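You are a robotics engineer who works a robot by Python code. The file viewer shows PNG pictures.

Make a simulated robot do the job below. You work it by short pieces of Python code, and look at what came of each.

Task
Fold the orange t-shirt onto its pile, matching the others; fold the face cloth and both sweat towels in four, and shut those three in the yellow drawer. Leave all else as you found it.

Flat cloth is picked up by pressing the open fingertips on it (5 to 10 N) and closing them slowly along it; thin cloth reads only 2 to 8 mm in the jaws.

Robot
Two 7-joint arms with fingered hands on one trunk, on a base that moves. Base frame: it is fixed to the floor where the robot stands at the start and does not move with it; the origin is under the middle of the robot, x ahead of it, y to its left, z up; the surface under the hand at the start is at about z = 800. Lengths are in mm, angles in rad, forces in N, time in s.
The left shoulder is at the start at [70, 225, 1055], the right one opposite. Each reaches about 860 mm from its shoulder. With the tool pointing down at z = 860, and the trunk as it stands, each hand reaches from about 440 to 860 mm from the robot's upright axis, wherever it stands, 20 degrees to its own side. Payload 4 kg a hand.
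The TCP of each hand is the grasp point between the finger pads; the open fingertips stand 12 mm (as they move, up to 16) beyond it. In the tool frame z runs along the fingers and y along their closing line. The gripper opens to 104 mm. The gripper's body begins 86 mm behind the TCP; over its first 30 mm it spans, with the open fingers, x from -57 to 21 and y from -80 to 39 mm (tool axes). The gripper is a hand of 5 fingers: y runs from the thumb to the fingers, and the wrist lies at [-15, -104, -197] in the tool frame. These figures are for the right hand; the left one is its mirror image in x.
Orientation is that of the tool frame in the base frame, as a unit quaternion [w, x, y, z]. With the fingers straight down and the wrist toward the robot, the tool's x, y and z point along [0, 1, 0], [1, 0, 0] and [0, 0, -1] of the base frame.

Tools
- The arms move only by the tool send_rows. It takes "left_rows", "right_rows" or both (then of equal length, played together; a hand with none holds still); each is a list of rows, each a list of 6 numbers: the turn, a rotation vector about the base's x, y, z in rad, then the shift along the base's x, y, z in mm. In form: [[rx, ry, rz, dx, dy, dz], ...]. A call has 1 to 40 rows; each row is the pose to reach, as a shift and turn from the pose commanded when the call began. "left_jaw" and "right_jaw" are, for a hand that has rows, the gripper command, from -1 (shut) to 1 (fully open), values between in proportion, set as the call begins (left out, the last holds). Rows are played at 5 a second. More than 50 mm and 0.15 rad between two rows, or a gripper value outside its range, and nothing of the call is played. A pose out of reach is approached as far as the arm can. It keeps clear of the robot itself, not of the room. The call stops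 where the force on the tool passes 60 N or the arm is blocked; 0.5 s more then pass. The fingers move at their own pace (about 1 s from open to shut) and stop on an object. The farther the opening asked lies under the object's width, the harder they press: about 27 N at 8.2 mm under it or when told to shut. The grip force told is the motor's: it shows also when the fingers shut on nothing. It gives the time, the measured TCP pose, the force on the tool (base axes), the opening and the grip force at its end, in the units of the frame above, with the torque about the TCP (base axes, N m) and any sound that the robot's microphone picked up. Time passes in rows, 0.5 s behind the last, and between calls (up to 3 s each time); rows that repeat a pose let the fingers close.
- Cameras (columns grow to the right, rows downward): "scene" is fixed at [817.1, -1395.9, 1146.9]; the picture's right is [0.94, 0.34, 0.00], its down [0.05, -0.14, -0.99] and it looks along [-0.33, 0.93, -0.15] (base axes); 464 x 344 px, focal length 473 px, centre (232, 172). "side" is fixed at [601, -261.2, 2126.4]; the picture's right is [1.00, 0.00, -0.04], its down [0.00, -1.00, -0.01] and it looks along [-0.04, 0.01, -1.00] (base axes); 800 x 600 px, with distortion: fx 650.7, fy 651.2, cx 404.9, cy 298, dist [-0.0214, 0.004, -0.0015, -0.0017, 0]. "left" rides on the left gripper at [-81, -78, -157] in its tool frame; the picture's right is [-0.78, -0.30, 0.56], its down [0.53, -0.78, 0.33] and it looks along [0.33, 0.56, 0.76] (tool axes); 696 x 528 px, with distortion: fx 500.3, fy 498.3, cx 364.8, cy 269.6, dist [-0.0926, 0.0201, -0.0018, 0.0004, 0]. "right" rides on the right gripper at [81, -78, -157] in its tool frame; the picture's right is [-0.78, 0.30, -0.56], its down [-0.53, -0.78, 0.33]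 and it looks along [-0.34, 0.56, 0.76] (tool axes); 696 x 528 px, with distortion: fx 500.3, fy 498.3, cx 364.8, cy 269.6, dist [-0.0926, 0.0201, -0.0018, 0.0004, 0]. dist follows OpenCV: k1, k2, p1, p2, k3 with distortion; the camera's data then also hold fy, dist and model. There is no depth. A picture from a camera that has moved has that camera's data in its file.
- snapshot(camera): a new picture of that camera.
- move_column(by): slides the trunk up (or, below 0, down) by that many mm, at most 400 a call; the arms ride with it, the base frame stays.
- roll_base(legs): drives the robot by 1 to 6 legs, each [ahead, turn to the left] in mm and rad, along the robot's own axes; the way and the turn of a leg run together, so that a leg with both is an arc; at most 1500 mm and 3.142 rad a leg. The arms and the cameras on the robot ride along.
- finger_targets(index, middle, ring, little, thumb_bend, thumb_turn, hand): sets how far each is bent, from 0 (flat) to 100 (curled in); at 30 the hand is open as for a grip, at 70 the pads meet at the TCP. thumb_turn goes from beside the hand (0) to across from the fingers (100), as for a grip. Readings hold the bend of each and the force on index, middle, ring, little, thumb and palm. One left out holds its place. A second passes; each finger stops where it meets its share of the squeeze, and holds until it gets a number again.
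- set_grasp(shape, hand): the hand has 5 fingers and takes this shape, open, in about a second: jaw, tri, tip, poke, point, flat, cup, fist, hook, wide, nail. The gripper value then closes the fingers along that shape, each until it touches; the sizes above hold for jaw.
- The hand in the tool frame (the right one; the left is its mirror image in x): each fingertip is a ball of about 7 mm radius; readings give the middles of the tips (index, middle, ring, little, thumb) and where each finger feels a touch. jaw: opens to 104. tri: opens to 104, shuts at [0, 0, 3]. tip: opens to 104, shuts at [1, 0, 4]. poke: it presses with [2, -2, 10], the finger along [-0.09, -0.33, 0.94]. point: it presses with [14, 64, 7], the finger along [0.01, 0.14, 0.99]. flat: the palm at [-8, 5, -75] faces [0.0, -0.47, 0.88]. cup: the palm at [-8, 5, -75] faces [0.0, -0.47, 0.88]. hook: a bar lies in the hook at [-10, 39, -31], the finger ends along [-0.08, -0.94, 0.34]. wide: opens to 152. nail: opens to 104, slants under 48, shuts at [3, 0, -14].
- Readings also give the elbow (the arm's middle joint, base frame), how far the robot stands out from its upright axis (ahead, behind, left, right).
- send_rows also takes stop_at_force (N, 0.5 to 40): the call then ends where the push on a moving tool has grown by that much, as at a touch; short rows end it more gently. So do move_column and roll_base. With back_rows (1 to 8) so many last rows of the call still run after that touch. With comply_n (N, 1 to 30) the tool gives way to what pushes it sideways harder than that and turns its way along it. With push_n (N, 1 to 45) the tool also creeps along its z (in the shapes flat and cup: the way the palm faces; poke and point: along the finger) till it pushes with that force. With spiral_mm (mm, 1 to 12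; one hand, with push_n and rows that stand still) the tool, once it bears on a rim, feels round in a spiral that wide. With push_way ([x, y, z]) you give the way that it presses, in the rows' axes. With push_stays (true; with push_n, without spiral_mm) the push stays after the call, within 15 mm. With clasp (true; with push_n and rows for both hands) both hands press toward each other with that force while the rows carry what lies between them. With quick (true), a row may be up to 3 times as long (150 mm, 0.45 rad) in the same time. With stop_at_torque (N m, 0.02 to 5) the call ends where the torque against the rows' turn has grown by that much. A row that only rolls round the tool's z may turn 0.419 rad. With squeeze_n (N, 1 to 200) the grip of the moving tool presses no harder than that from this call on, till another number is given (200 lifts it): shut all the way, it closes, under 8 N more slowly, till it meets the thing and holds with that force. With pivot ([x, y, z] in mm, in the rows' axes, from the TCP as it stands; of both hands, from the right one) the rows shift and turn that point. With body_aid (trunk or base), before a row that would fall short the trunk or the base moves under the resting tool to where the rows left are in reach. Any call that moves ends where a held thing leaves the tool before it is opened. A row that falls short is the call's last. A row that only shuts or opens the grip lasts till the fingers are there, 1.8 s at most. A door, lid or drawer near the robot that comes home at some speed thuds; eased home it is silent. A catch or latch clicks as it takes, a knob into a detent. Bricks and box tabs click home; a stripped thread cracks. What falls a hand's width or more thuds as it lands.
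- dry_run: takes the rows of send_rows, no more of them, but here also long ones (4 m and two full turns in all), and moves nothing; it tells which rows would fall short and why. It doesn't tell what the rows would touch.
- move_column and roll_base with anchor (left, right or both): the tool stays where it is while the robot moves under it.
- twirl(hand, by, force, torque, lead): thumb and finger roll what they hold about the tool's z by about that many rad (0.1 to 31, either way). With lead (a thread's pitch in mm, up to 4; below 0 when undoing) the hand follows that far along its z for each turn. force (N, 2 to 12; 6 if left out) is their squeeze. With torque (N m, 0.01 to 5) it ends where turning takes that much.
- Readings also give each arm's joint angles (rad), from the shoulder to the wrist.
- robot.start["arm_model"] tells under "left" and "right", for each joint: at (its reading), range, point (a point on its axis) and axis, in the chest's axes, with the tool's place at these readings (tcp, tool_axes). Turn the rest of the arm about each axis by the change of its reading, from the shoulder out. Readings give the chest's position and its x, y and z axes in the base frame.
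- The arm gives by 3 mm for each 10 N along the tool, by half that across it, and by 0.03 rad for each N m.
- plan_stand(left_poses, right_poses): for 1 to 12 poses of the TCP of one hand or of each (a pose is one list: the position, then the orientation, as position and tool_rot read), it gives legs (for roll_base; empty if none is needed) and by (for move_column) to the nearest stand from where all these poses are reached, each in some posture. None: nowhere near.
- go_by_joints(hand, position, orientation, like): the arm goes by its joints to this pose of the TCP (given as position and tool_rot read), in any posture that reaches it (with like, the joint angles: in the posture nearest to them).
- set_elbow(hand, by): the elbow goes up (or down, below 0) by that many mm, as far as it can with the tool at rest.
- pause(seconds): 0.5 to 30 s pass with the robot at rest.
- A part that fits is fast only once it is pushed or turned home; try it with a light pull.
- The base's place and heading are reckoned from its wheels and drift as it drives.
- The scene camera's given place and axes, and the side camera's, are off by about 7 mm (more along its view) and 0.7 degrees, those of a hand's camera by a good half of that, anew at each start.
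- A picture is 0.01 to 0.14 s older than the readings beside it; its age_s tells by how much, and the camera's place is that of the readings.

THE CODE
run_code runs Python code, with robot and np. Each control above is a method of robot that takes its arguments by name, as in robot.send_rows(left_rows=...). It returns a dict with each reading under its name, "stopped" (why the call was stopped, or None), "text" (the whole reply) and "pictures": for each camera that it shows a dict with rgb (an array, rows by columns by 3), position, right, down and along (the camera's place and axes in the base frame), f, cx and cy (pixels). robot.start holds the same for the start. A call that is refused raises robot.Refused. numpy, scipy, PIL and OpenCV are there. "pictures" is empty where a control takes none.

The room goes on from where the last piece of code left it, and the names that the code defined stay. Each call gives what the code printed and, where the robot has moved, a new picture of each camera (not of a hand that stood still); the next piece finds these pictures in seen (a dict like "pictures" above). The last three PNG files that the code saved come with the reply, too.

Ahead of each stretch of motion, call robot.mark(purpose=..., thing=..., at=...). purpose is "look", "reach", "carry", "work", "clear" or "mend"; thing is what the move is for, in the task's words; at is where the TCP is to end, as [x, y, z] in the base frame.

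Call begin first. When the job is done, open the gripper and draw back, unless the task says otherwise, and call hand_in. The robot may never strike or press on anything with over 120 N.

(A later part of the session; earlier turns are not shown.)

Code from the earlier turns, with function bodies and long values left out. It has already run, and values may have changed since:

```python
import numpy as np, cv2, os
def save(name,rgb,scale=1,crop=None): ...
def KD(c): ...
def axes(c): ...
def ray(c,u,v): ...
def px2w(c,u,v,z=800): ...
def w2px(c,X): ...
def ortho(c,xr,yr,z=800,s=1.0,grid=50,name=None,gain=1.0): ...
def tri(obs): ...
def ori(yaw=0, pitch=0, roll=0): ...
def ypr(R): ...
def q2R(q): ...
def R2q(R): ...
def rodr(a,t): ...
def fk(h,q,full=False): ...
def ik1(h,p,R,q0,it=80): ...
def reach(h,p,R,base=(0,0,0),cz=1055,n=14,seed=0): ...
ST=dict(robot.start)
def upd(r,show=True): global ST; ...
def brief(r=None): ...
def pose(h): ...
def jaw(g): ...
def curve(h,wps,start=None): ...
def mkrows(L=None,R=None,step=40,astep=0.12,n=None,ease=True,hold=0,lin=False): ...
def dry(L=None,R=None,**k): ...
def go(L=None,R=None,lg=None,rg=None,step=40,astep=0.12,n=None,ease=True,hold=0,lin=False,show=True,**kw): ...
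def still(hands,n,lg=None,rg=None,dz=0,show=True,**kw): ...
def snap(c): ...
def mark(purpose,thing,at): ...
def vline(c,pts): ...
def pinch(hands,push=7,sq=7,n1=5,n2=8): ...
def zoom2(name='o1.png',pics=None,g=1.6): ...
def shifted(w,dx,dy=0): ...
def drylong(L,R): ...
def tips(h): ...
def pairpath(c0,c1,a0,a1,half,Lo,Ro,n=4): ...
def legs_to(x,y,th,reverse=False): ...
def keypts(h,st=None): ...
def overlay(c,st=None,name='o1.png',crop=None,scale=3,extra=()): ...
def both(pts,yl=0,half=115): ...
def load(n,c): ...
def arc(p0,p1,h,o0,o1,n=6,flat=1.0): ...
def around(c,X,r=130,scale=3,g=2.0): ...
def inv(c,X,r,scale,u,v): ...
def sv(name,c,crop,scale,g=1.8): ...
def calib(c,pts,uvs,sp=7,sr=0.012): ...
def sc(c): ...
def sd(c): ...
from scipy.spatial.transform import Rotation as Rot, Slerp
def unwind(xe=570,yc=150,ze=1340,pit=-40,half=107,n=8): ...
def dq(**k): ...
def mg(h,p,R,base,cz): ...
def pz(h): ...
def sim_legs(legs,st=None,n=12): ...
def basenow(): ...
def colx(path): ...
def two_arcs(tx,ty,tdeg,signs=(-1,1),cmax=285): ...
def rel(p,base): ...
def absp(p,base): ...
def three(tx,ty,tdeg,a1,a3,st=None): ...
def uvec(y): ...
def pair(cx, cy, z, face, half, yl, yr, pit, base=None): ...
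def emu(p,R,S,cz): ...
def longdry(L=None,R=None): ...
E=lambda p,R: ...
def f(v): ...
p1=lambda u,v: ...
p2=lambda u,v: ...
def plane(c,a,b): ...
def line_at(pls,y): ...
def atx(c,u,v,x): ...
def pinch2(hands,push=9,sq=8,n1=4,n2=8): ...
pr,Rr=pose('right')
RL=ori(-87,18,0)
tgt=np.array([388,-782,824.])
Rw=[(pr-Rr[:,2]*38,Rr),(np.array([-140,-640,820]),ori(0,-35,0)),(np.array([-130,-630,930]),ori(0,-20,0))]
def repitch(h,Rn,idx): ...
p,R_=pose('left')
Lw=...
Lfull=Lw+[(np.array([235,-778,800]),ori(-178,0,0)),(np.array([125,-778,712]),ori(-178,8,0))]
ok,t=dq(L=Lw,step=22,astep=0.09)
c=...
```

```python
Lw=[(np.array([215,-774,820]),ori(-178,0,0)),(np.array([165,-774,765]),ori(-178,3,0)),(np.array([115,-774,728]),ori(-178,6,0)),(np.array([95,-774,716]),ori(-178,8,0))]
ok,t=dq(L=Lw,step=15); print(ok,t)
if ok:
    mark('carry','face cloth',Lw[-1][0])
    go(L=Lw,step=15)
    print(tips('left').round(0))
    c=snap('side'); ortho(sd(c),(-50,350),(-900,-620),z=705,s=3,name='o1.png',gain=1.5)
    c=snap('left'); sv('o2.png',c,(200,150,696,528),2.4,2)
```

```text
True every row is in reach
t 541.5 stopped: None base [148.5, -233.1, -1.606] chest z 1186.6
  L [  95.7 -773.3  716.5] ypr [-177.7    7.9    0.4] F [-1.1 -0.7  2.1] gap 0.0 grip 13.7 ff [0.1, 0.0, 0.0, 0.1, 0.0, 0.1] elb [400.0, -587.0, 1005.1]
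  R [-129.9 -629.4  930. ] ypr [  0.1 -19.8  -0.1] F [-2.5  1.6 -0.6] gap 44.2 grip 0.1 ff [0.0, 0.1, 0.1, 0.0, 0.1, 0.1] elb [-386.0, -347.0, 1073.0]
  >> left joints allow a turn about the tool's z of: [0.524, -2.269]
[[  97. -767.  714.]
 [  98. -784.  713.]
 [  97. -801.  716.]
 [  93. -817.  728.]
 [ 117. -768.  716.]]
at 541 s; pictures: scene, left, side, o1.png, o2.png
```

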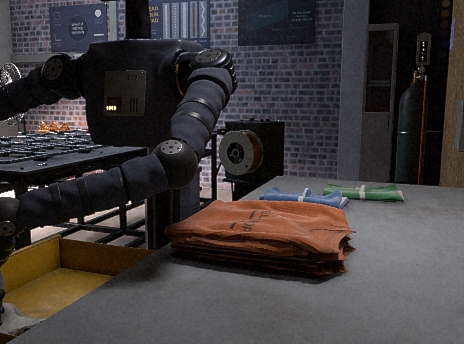

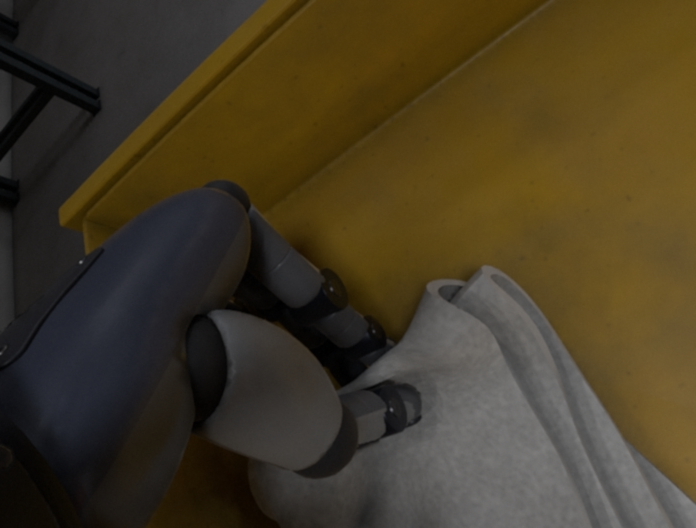

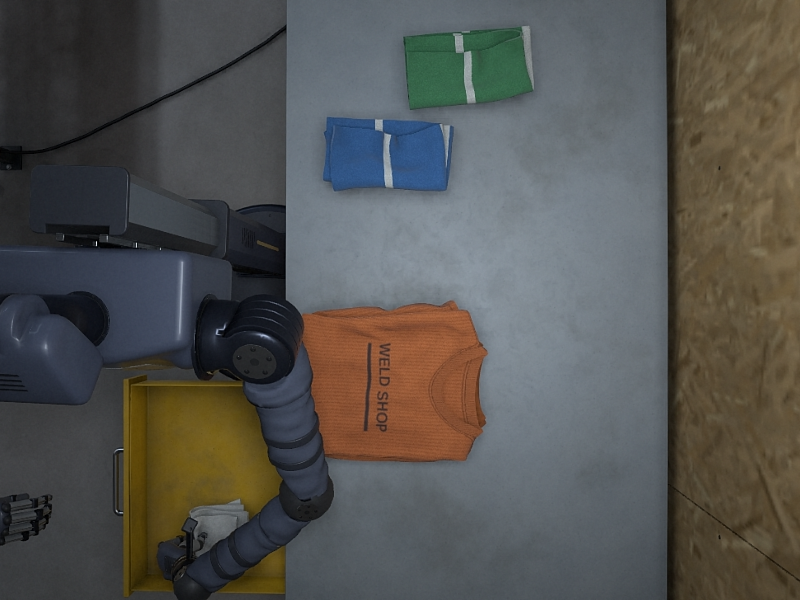

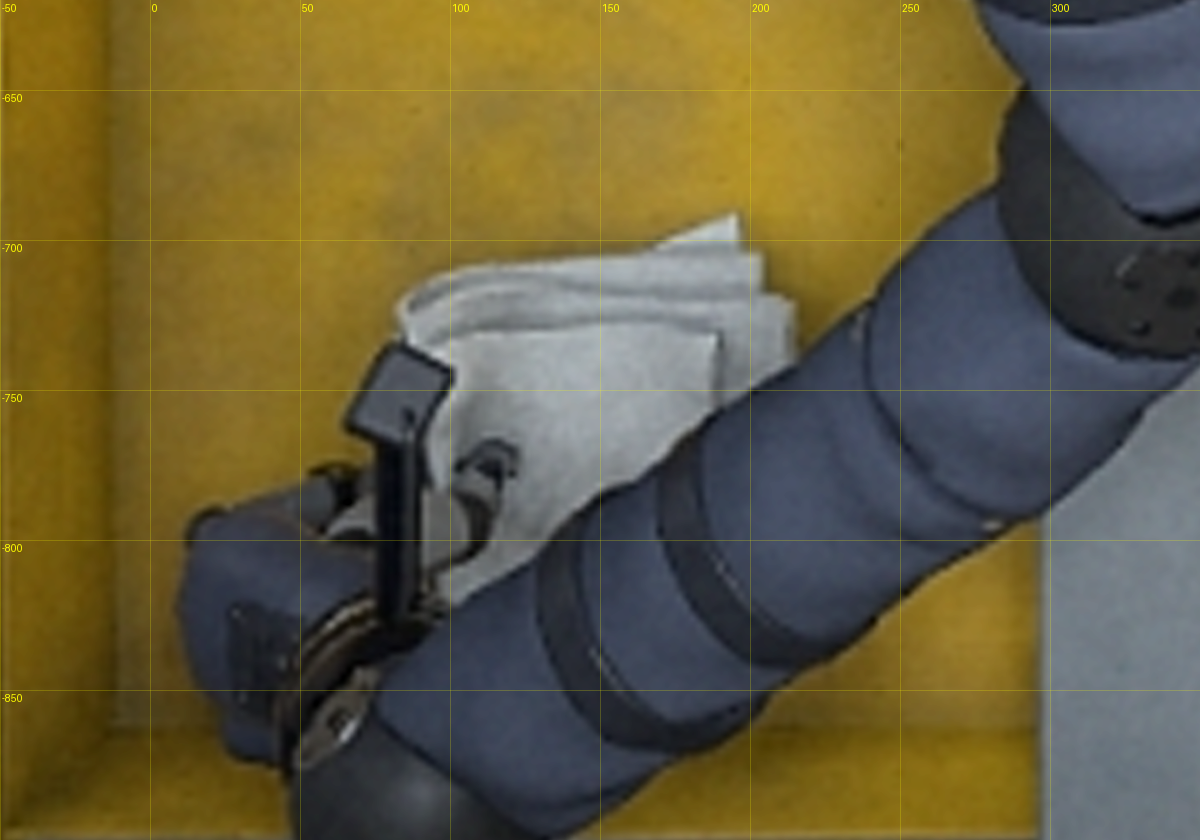

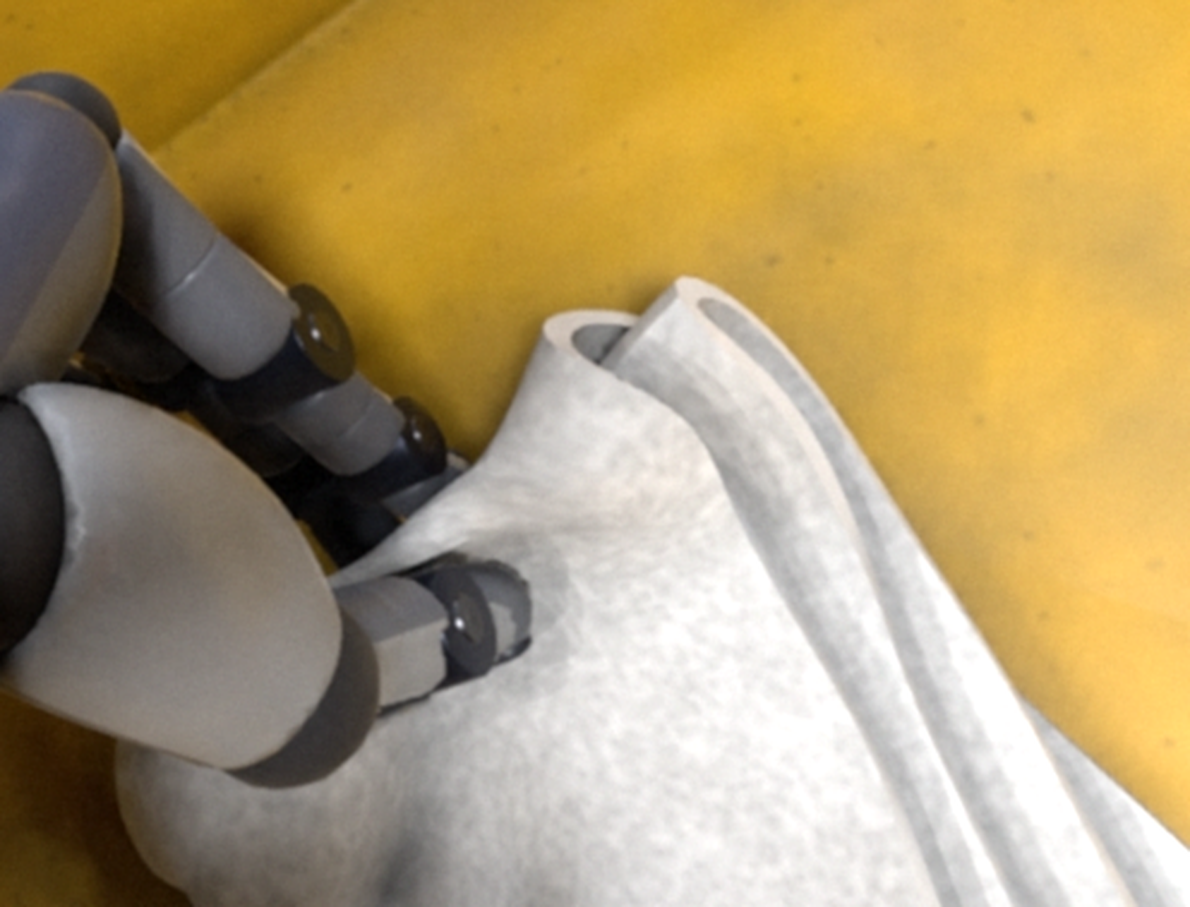

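```python
SD4=snap('side')
ortho(sd(SD4),(370,860),(-70,330),z=815,s=2.4,name='o1.png',gain=1.5,grid=25)
for hd in (0,10,20):
    S2=(148.5,-233,hd); E2=lambda p,R: emu(p,R,S2,1186.5)
    Lw=[E2((690,165,960),ori(-84,0,0)),E2((690,165,816),ori(-84,9,0))]
    Rw=[E2((520,-15,960),ori(90,0,0)),E2((520,-15,816),ori(90,-9,0))]
    print(hd,rel(np.array((690,165,960)),(148.5,-233,np.radians(hd))).round(0),rel(np.array((520,-15,960)),(148.5,-233,np.radians(hd))).round(0),longdry(L=Lw,R=Rw))
    print(reach('left',np.array((690,165,816.)),ori(-84,9,0),S2,1186.5),reach('right',np.array((520,-15,816.)),ori(90,-9,0),S2,1186.5))
```

```text
0 [542. 398. 960.] [372. 218. 960.] every row is in reach
(0.76, [1.31, 1.0, -1.67, 1.13, 2.1, -1.15, -1.53], [406.0, 259.0, 1134.0]) (0.46, [0.95, 0.06, -1.49, 1.56, 1.05, -0.8, -0.13], [489.0, -456.0, 997.0])
10 [602. 298. 960.] [404. 150. 960.] every row is in reach
(0.72, [1.24, 0.68, -1.47, 0.91, 1.94, -1.29, -1.54], [396.0, 235.0, 1102.0]) (0.66, [1.04, 0.26, -1.57, 1.72, 0.95, -0.71, 0.12], [543.0, -458.0, 1023.0])
20 [645. 189. 960.] [424.  78. 960.] every row is in reach
(0.49, [1.18, 0.27, -1.01, 0.53, 1.49, -1.5, -1.68], [397.0, 172.0, 1073.0]) (0.64, [0.47, 0.28, -0.9, 1.87, 0.73, -1.13, -0.21], [464.0, -438.0, 905.0])
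at 541 s; pictures: scene, side, o1.png
```

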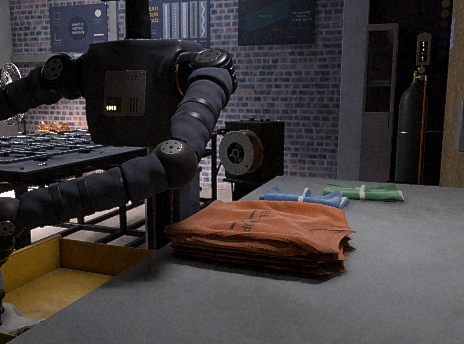

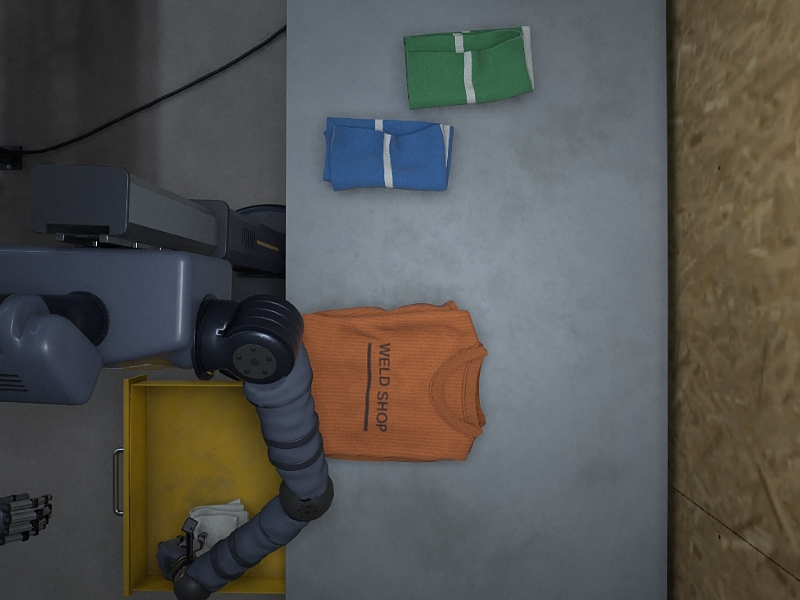

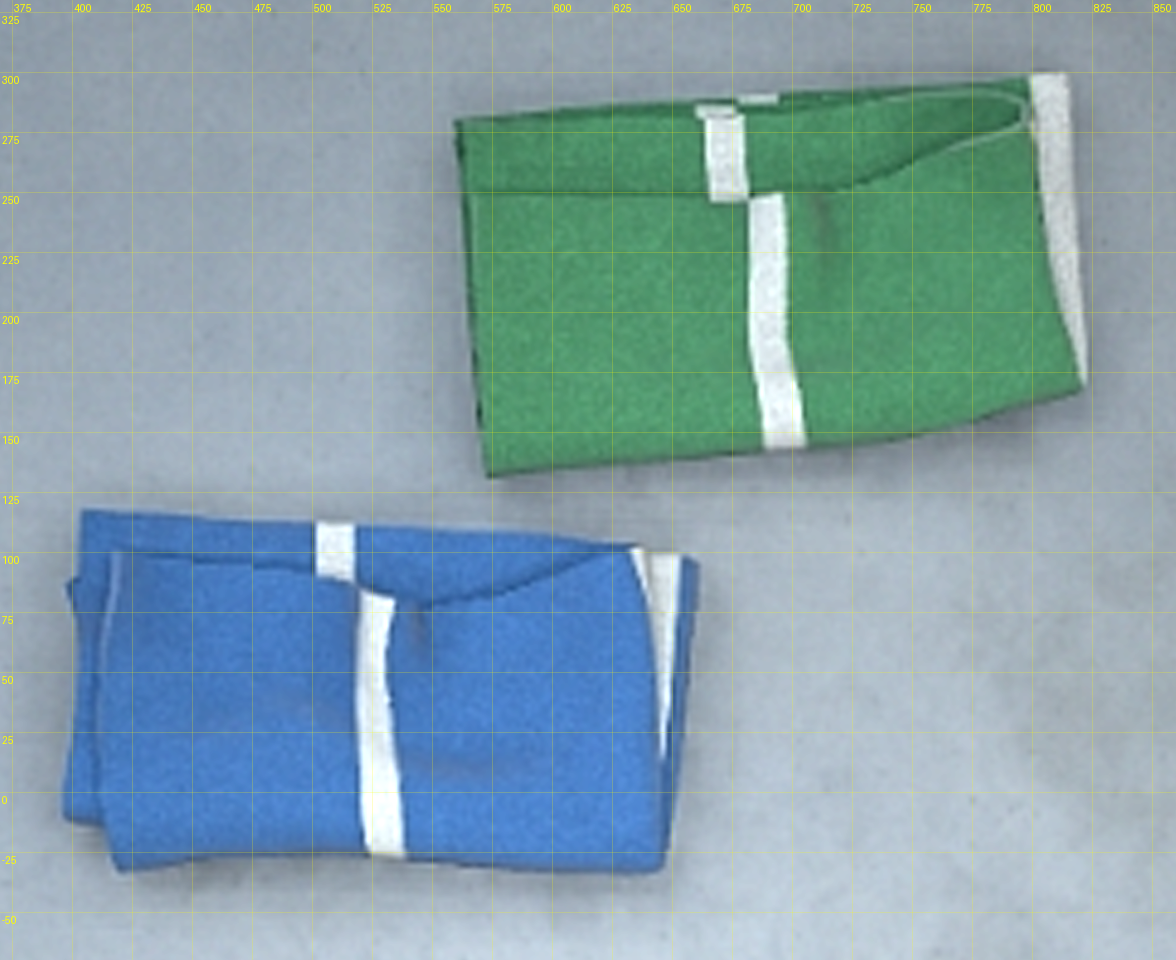

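```python
b=basenow(); TH2=np.radians(5); B2=(b[0],b[1],TH2)
def back(p,R,Bto):  # pose to hold now so that it lands at (p,R) after the base has gone to Bto
    b=basenow(); return (absp(rel(np.array(p,float),Bto),b),Rot.from_euler('z',b[2]-Bto[2]).as_matrix()@R)
Lpre=back((688,162,955),ori(-85,3,0),B2); Rpre=back((535,-8,955),ori(89,-3,0),B2)
print(Lpre[0],ypr(Lpre[1]),Rpre[0],ypr(Rpre[1]))
p,R_=pose('left'); pr,Rr=pose('right')
mark('clear','face cloth',p+[0,0,60])
go(L=[(p+[-2,0,-4],R_),(p+[-3,0,4],R_)],n=4,lg=46,ease=False,show=False)
p,R_=pose('left')
Lw=[(p+[0,0,70],R_),(np.array([190,-785,900]),ori(-179,5,0)),(np.array([340,-805,950]),ori(-180,3,0)),Lpre]
Rw=[(pr+[5,0,5],Rr),(np.array([-60,-630,945]),ori(-2,-15,0)),(np.array([130,-630,955]),ori(-5,-8,0)),Rpre]
ok,t=dq(L=Lw,R=Rw,step=35); print(ok,t)
if ok:
    mark('reach','sweat towels',(688,165,816))
    go(L=Lw,R=Rw,rg=46,step=35)
    c=snap('side'); ortho(sd(c),(-50,350),(-900,-620),z=705,s=3,name='o1.png',gain=1.5)
    c=snap('scene'); sv('o3.png',c,(0,230,150,344),6,1.6)
```

```text
[ 474.7 -816.8  955. ] [178.   3.   0.] [ 324.7 -644.2  955. ] [-8. -3.  0.]
True every row is in reach
t 547.5 stopped: None base [148.6, -233.1, -1.606] chest z 1186.0
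  L [ 474.4 -816.9  954.8] ypr [178.    2.8   0.3] F [-2.8  0.   1.1] gap 46.5 grip 0.0 ff [0.0, 0.0, 0.0, 0.0, 0.0, 0.0] elb [612.0, -528.0, 1124.0]
  R [ 325.1 -644.3  955. ] ypr [-8.  -3.2 -0. ] F [-6.   1.5  0.3] gap 45.5 grip 0.2 ff [0.1, 0.0, 0.0, 0.0, 0.0, 0.1] elb [-71.1, -583.0, 1024.0]
  >> left joints allow a turn about the tool's z of: [1.571, -4.189] | right joints allow a turn about the tool's z of: [1.92, -1.396]
at 547 s; pictures: scene, right, left, side, o1.png, o3.png
```

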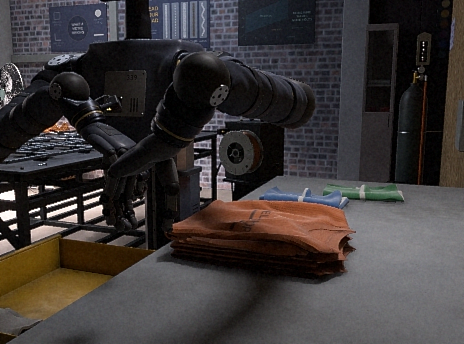

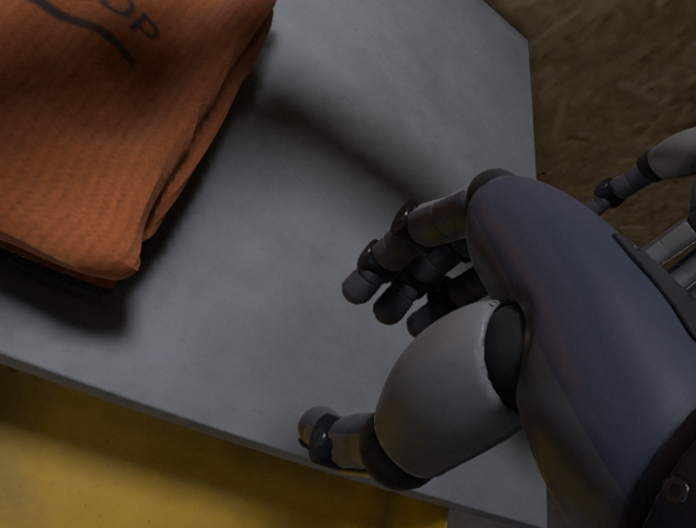

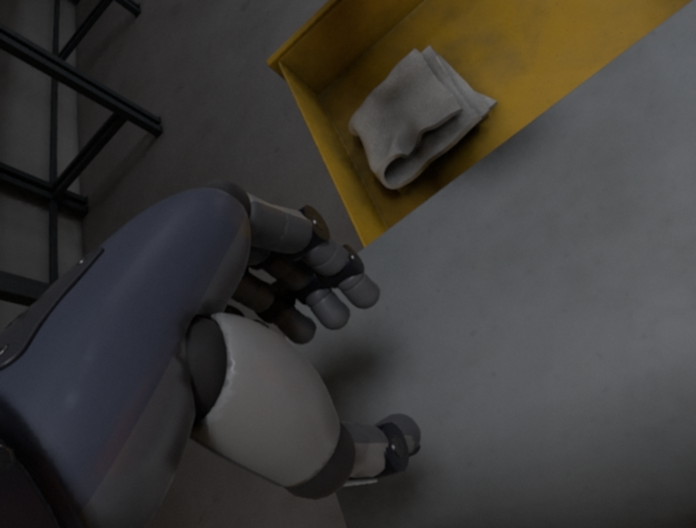

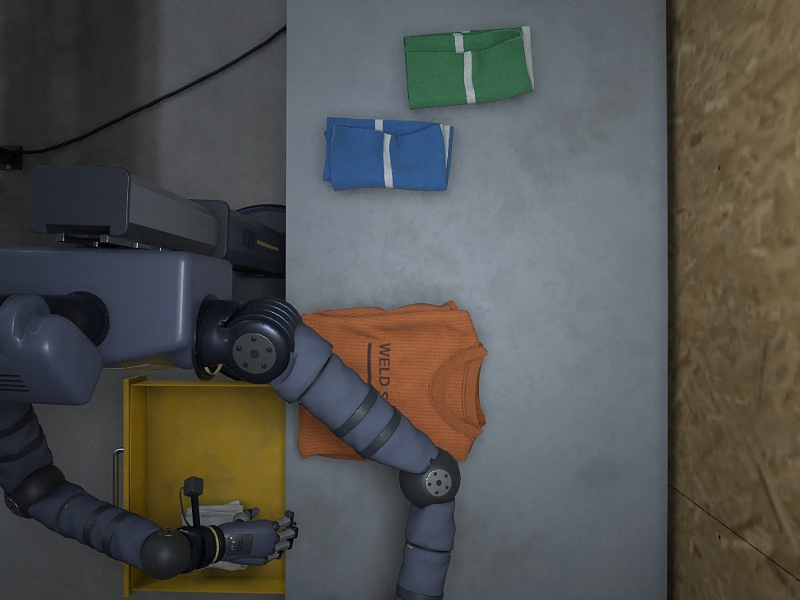

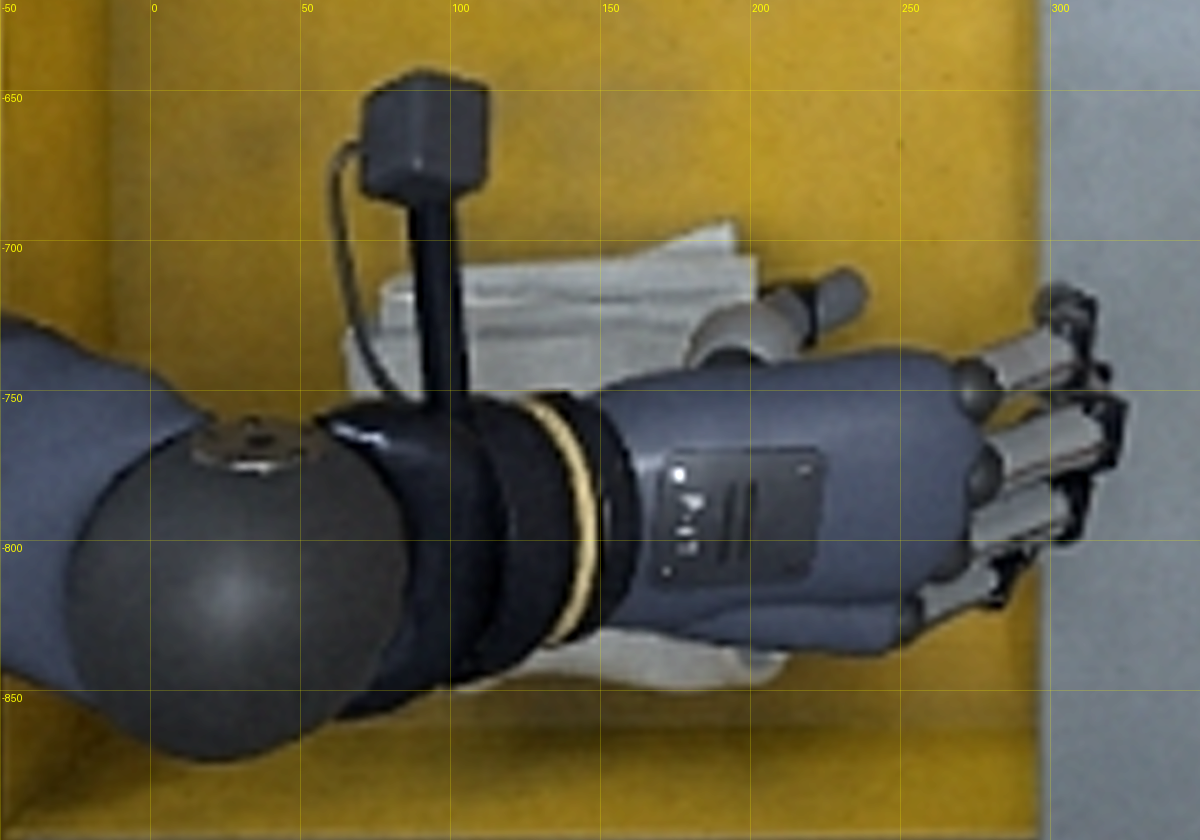

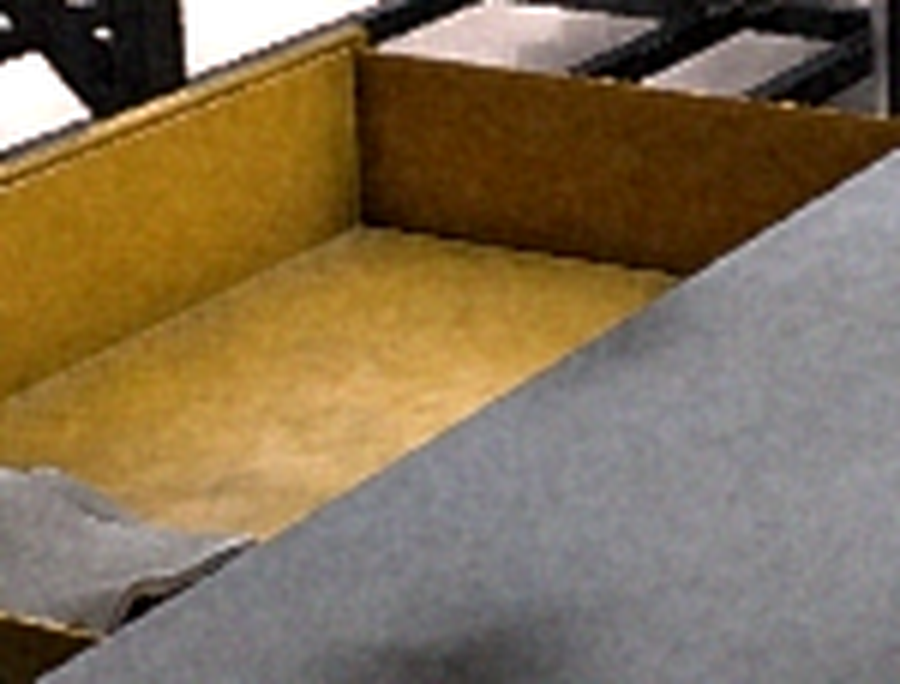

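```python
b=basenow()
r=robot.roll_base(legs=[[0,float(TH2-b[2])]]); upd(r)
c=snap('side'); SD5=c
overlay(sd(c),name='o1.png',crop=(250,0,600,300),scale=3)
ortho(sd(c),(-50,350),(-900,-620),z=705,s=3,name='o2.png',gain=1.5)
```

```text
t 552.0 stopped: None base [148.8, -235.2, 0.067] chest z 1186.0
  L [695.2 149.6 955. ] ypr [-86.1   2.9   0.2] F [ 0.8 -2.4  0.9] gap 46.5 grip 0.0 ff [0.1, 0.0, 0.1, 0.0, 0.0, 0.0] elb [394.0, 258.0, 1123.0]
  R [539.  -16.2 955.1] ypr [87.9 -3.1  0.1] F [ 0.  -1.8 -0.4] gap 45.5 grip 0.2 ff [0.0, 0.0, 0.1, 0.1, 0.0, 0.0] elb [518.0, -416.0, 1024.0]
at 552 s; pictures: scene, right, left, side, o1.png, o2.png
```

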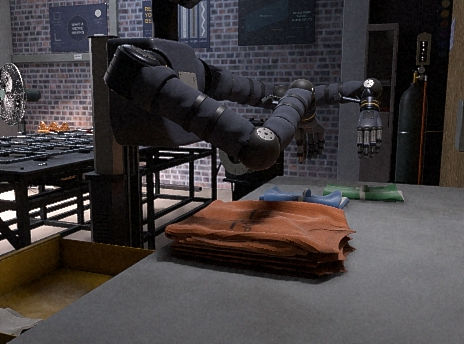

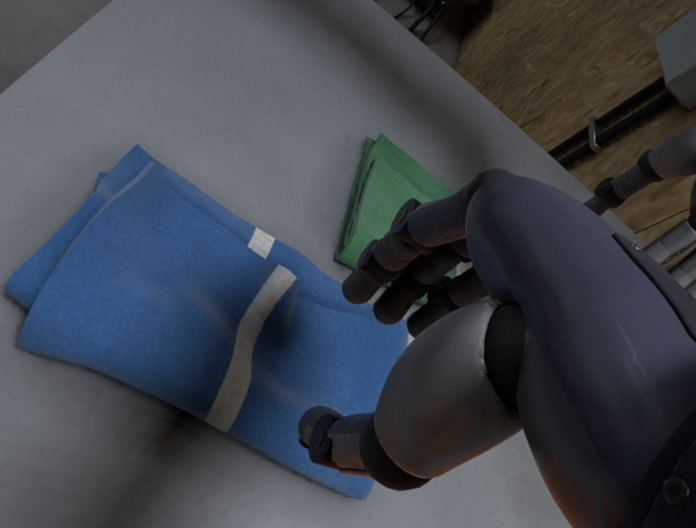

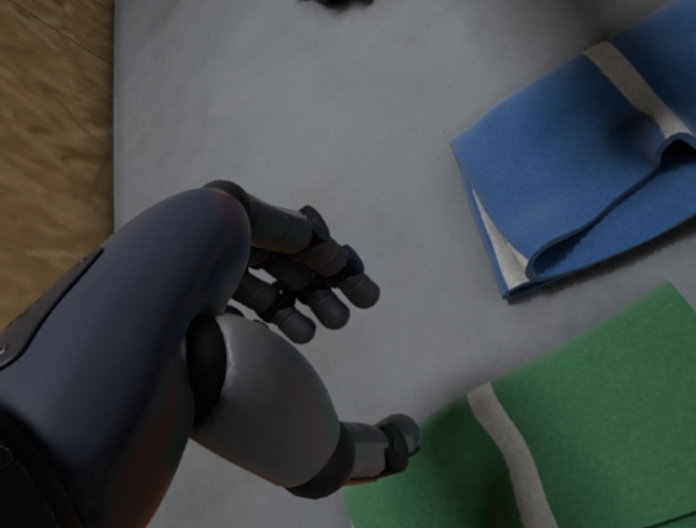

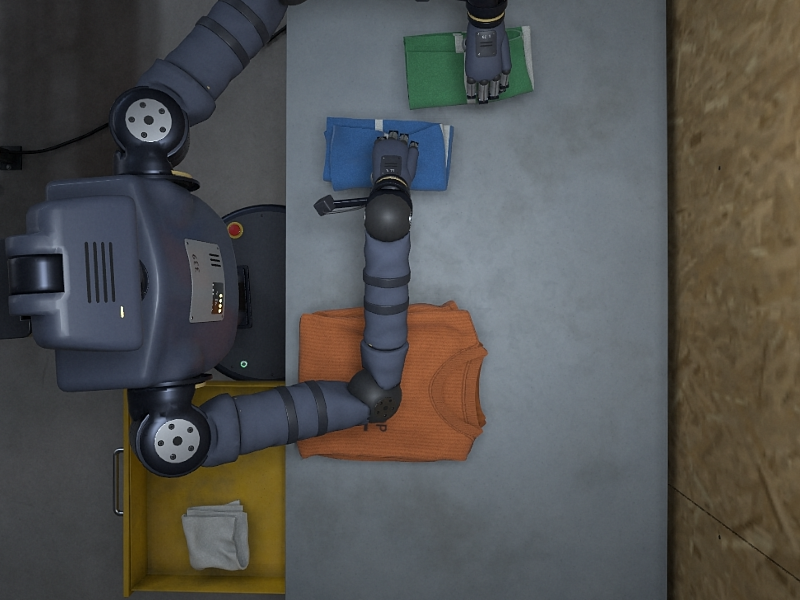

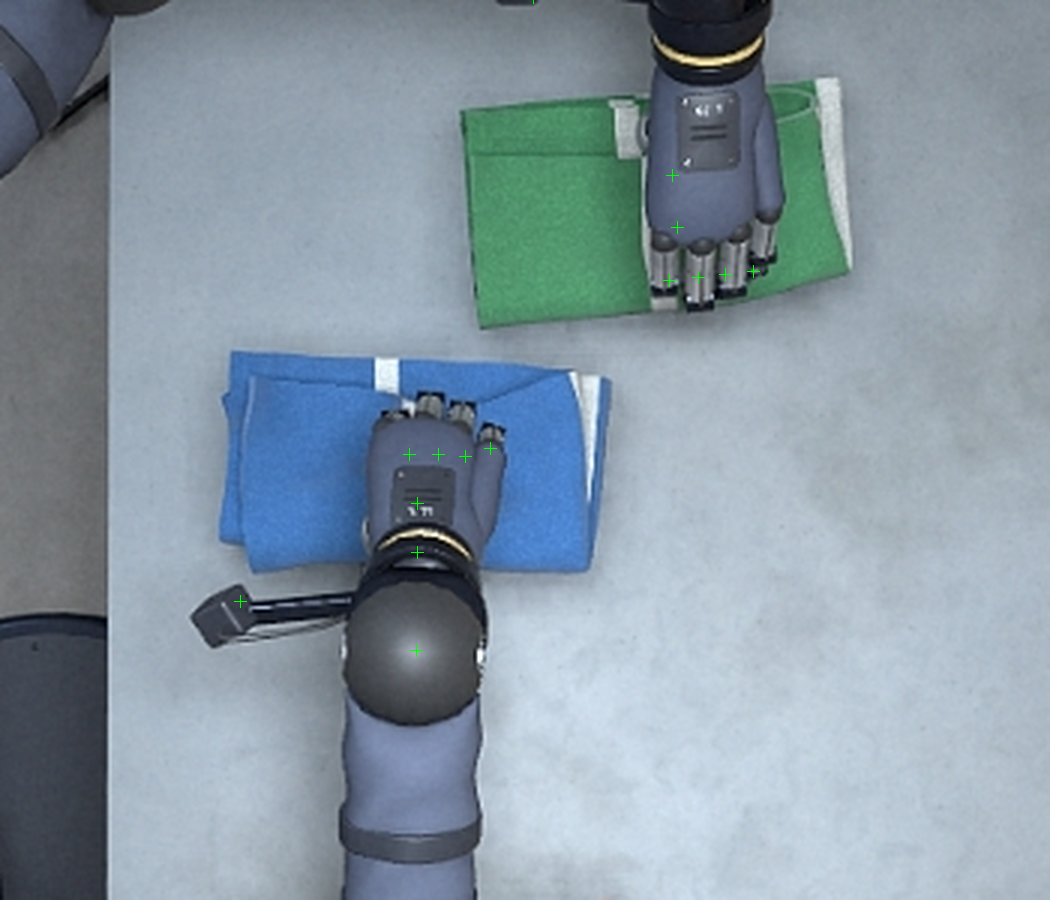

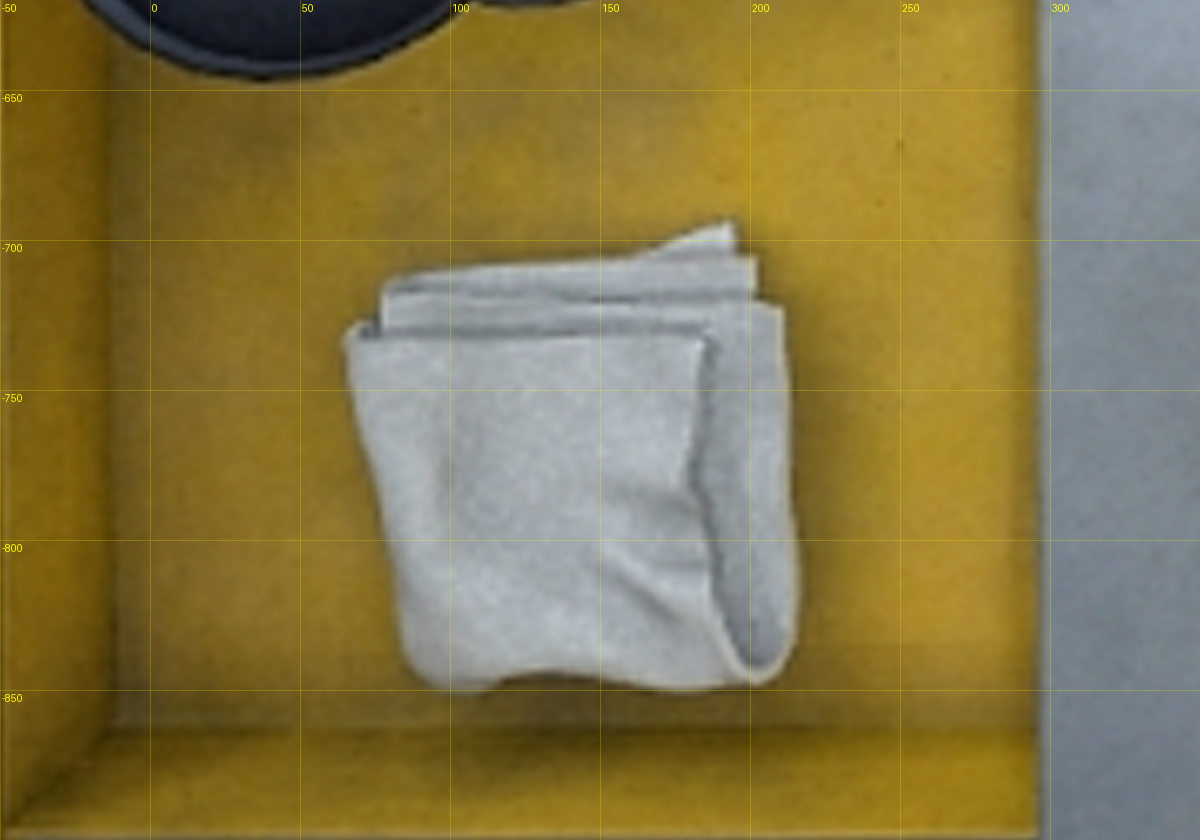

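```python
Lc=snap('left'); Rc=snap('right')
ortho(Rc,(370,690),(-70,140),z=812,s=3.5,name='o1.png',gain=1.8,grid=25)
ortho(Lc,(520,840),(-60,240),z=812,s=3.5,name='o2.png',gain=1.8,grid=25)
print(tri([(Rc,218,428),(Lc,596,46)]))
```

```text
(array([533.8, -26.4, 820.7]), [array([0.7, 0.8]), array([ 1. , -0.2])])
at 552 s; pictures: o1.png, o2.png
```

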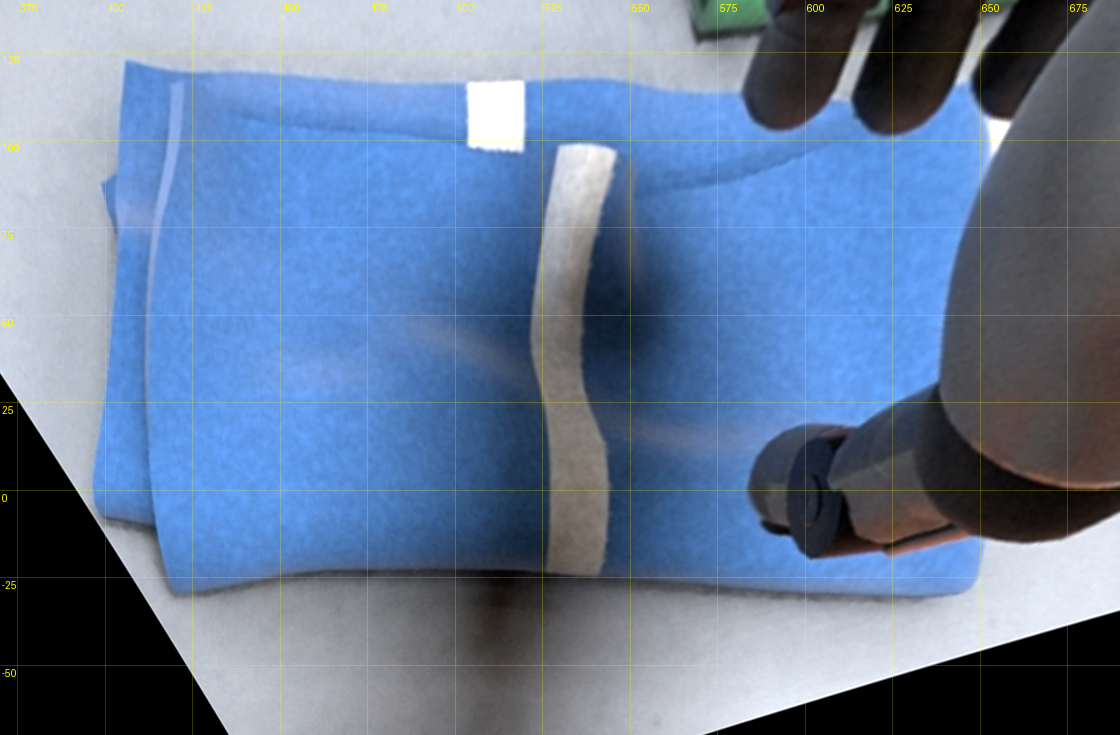

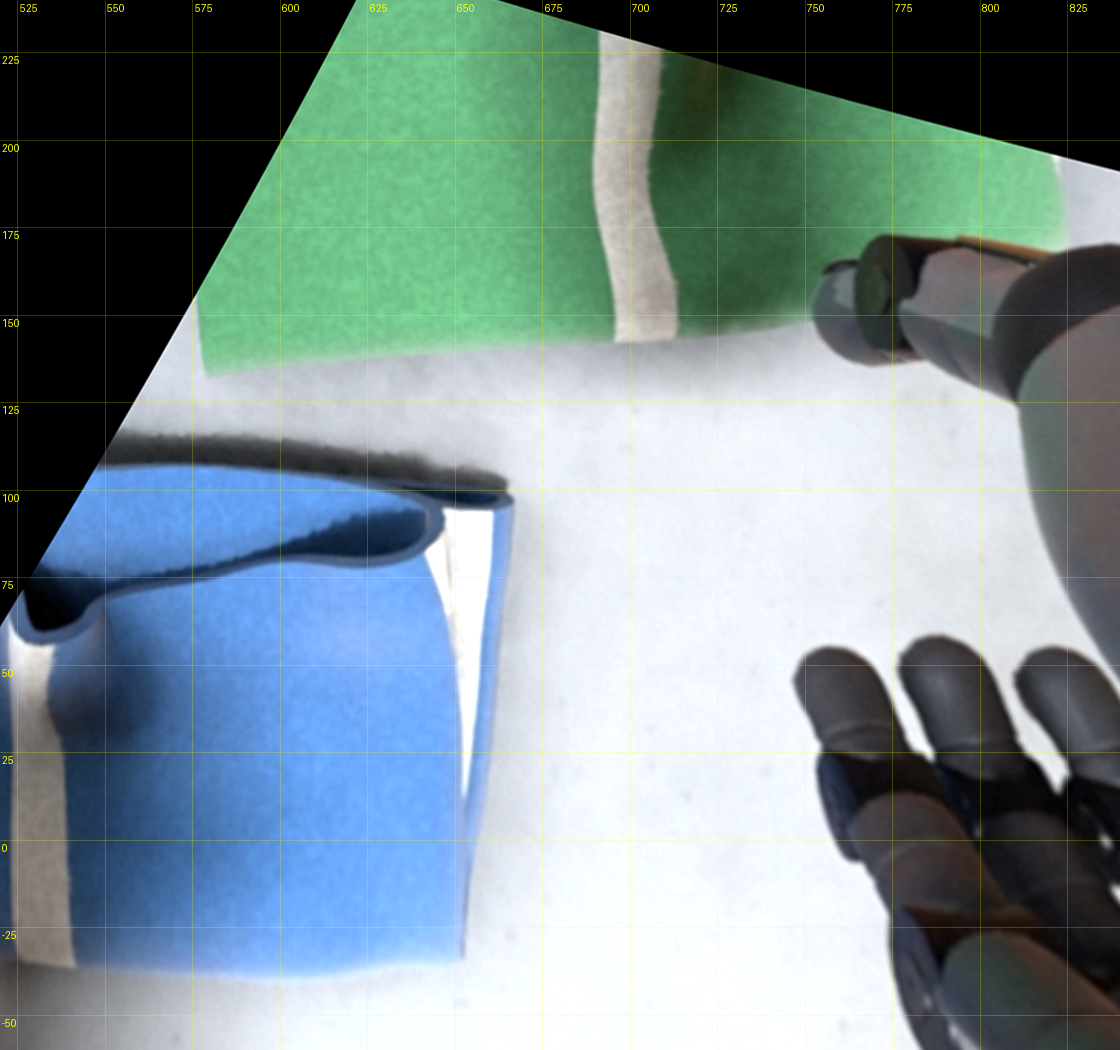

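```python
Lt=(np.array([692,163.5,822.]),ori(-85,7,0)); Rt=(np.array([522,-4.5,822.]),ori(89,-7,0))
d=dry(L=[Lt],R=[Rt]); 
def track(h,way,n=20):
    b=basenow(); Rb=Rot.from_euler('z',b[2]).as_matrix(); o=np.array(ST['chest position'],float)
    q=np.array(ST[h+'_joint angles'],float); p0,R0_=pose(h); out=[]
    for p1,R1 in way:
        sl=Slerp([0,1],Rot.from_matrix([R0_,R1]))
        for u in np.linspace(0,1,n+1)[1:]:
            q2=ik1(h,Rb.T@(p0+(p1-p0)*u-o),Rb.T@sl(u).as_matrix(),q,40)
            if q2 is None: return out+['fail']
            q=q2
        out.append((np.round(q,2).tolist(),np.round(Rb@fk(h,q,True)[2][3]+o).tolist())); p0,R0_=p1,R1
    return out
print(ST['right_joint angles'],track('right',[Rt]))
```

```text
dry 5 rows: every row is in reach
left fingertips at the last pose, as now bent (base frame): [[689.0, 134.0, 814.0], [705.0, 135.0, 814.0], [721.0, 136.0, 818.0], [737.0, 133.0, 830.0], [689.0, 195.0, 823.0]]
right fingertips at the last pose, as now bent (base frame): [[516.0, 26.0, 822.0], [533.0, 25.0, 822.0], [550.0, 25.0, 826.0], [565.0, 25.0, 838.0], [521.0, -34.0, 815.0]]
[1.033, -0.005, -1.138, 1.695, 1.044, -1.307, -0.012] [([0.8, 0.04, -1.28, 1.59, 0.9, -1.01, -0.16], [473.0, -433.0, 959.0])]
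at 552 s; pictures: scene, side
```

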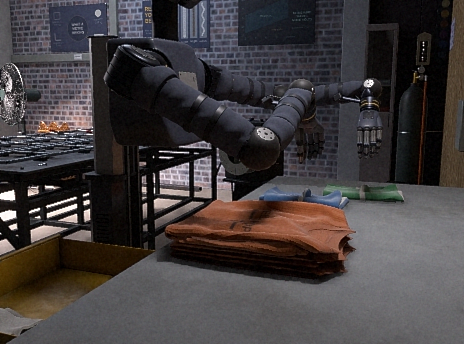

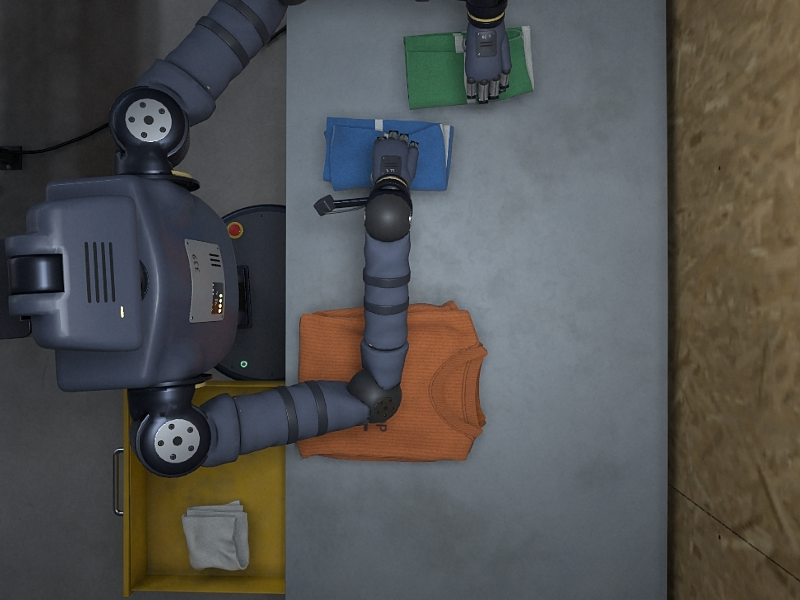

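```python
mark('reach','sweat towels',Rt[0])
r=robot.set_elbow(hand='right',by=40); upd(r)
print(track('right',[Rt]))
Lw=[(Lt[0]+[0,0,45],Lt[1]),Lt]; Rw=[(Rt[0]+[0,0,45],Rt[1]),Rt]
ok,t=dq(L=Lw,R=Rw,step=22); print(ok,t)
if ok:
    go(L=Lw,R=Rw,lg=48,rg=48,step=22)
    print(tips('left').round(0),tips('right').round(0))
    c=snap('scene'); sv('o3.png',c,(150,110,420,260),4,1.6)
```

```text
t 552.7 stopped: None base [148.8, -235.2, 0.066] chest z 1185.7
  L [695.5 149.2 954.9] ypr [-86.2   2.9   0.2] F [ 0.7 -3.1  1.9] gap 46.5 grip 0.1 ff [0.0, 0.0, 0.0, 0.0, 0.1, 0.0] elb [395.0, 258.0, 1123.0]
  R [539.1 -16.3 955. ] ypr [87.9 -3.  -0.1] F [-0.1 -2.1 -1.7] gap 45.5 grip 0.3 ff [0.1, 0.1, 0.0, 0.1, 0.0, 0.0] elb [538.0, -430.0, 1062.0]
[([0.93, 0.07, -1.42, 1.59, 0.97, -0.89, -0.06], [499.0, -441.0, 990.0])]
True every row is in reach
t 555.6 stopped: None base [148.8, -235.2, 0.066] chest z 1185.9
  L [691.6 164.  822.1] ypr [-85.2   6.8  -0.1] F [ 2.8 -0.8  1.5] gap 46.8 grip 0.1 ff [0.0, 0.0, 0.0, 0.1, 0.0, 0.0] elb [393.0, 244.0, 1079.0]
  R [521.9  -4.7 822.8] ypr [89.2 -7.2 -0.1] F [-0.9 -4.1  1.3] gap 47.0 grip 0.0 ff [0.0, 0.0, 0.0, 0.0, 0.0, 0.0] elb [497.0, -441.0, 988.0]
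  >> left joints allow a turn about the tool's z of: [1.571, -4.189] | right joints allow a turn about the tool's z of: [1.222, -1.396]
[[688. 134. 815.]
 [706. 135. 814.]
 [721. 136. 819.]
 [737. 133. 831.]
 [689. 196. 822.]] [[517.  26. 821.]
 [532.  27. 822.]
 [550.  25. 827.]
 [565.  26. 840.]
 [521. -36. 816.]]
at 556 s; pictures: scene, right, left, side, o3.png
```

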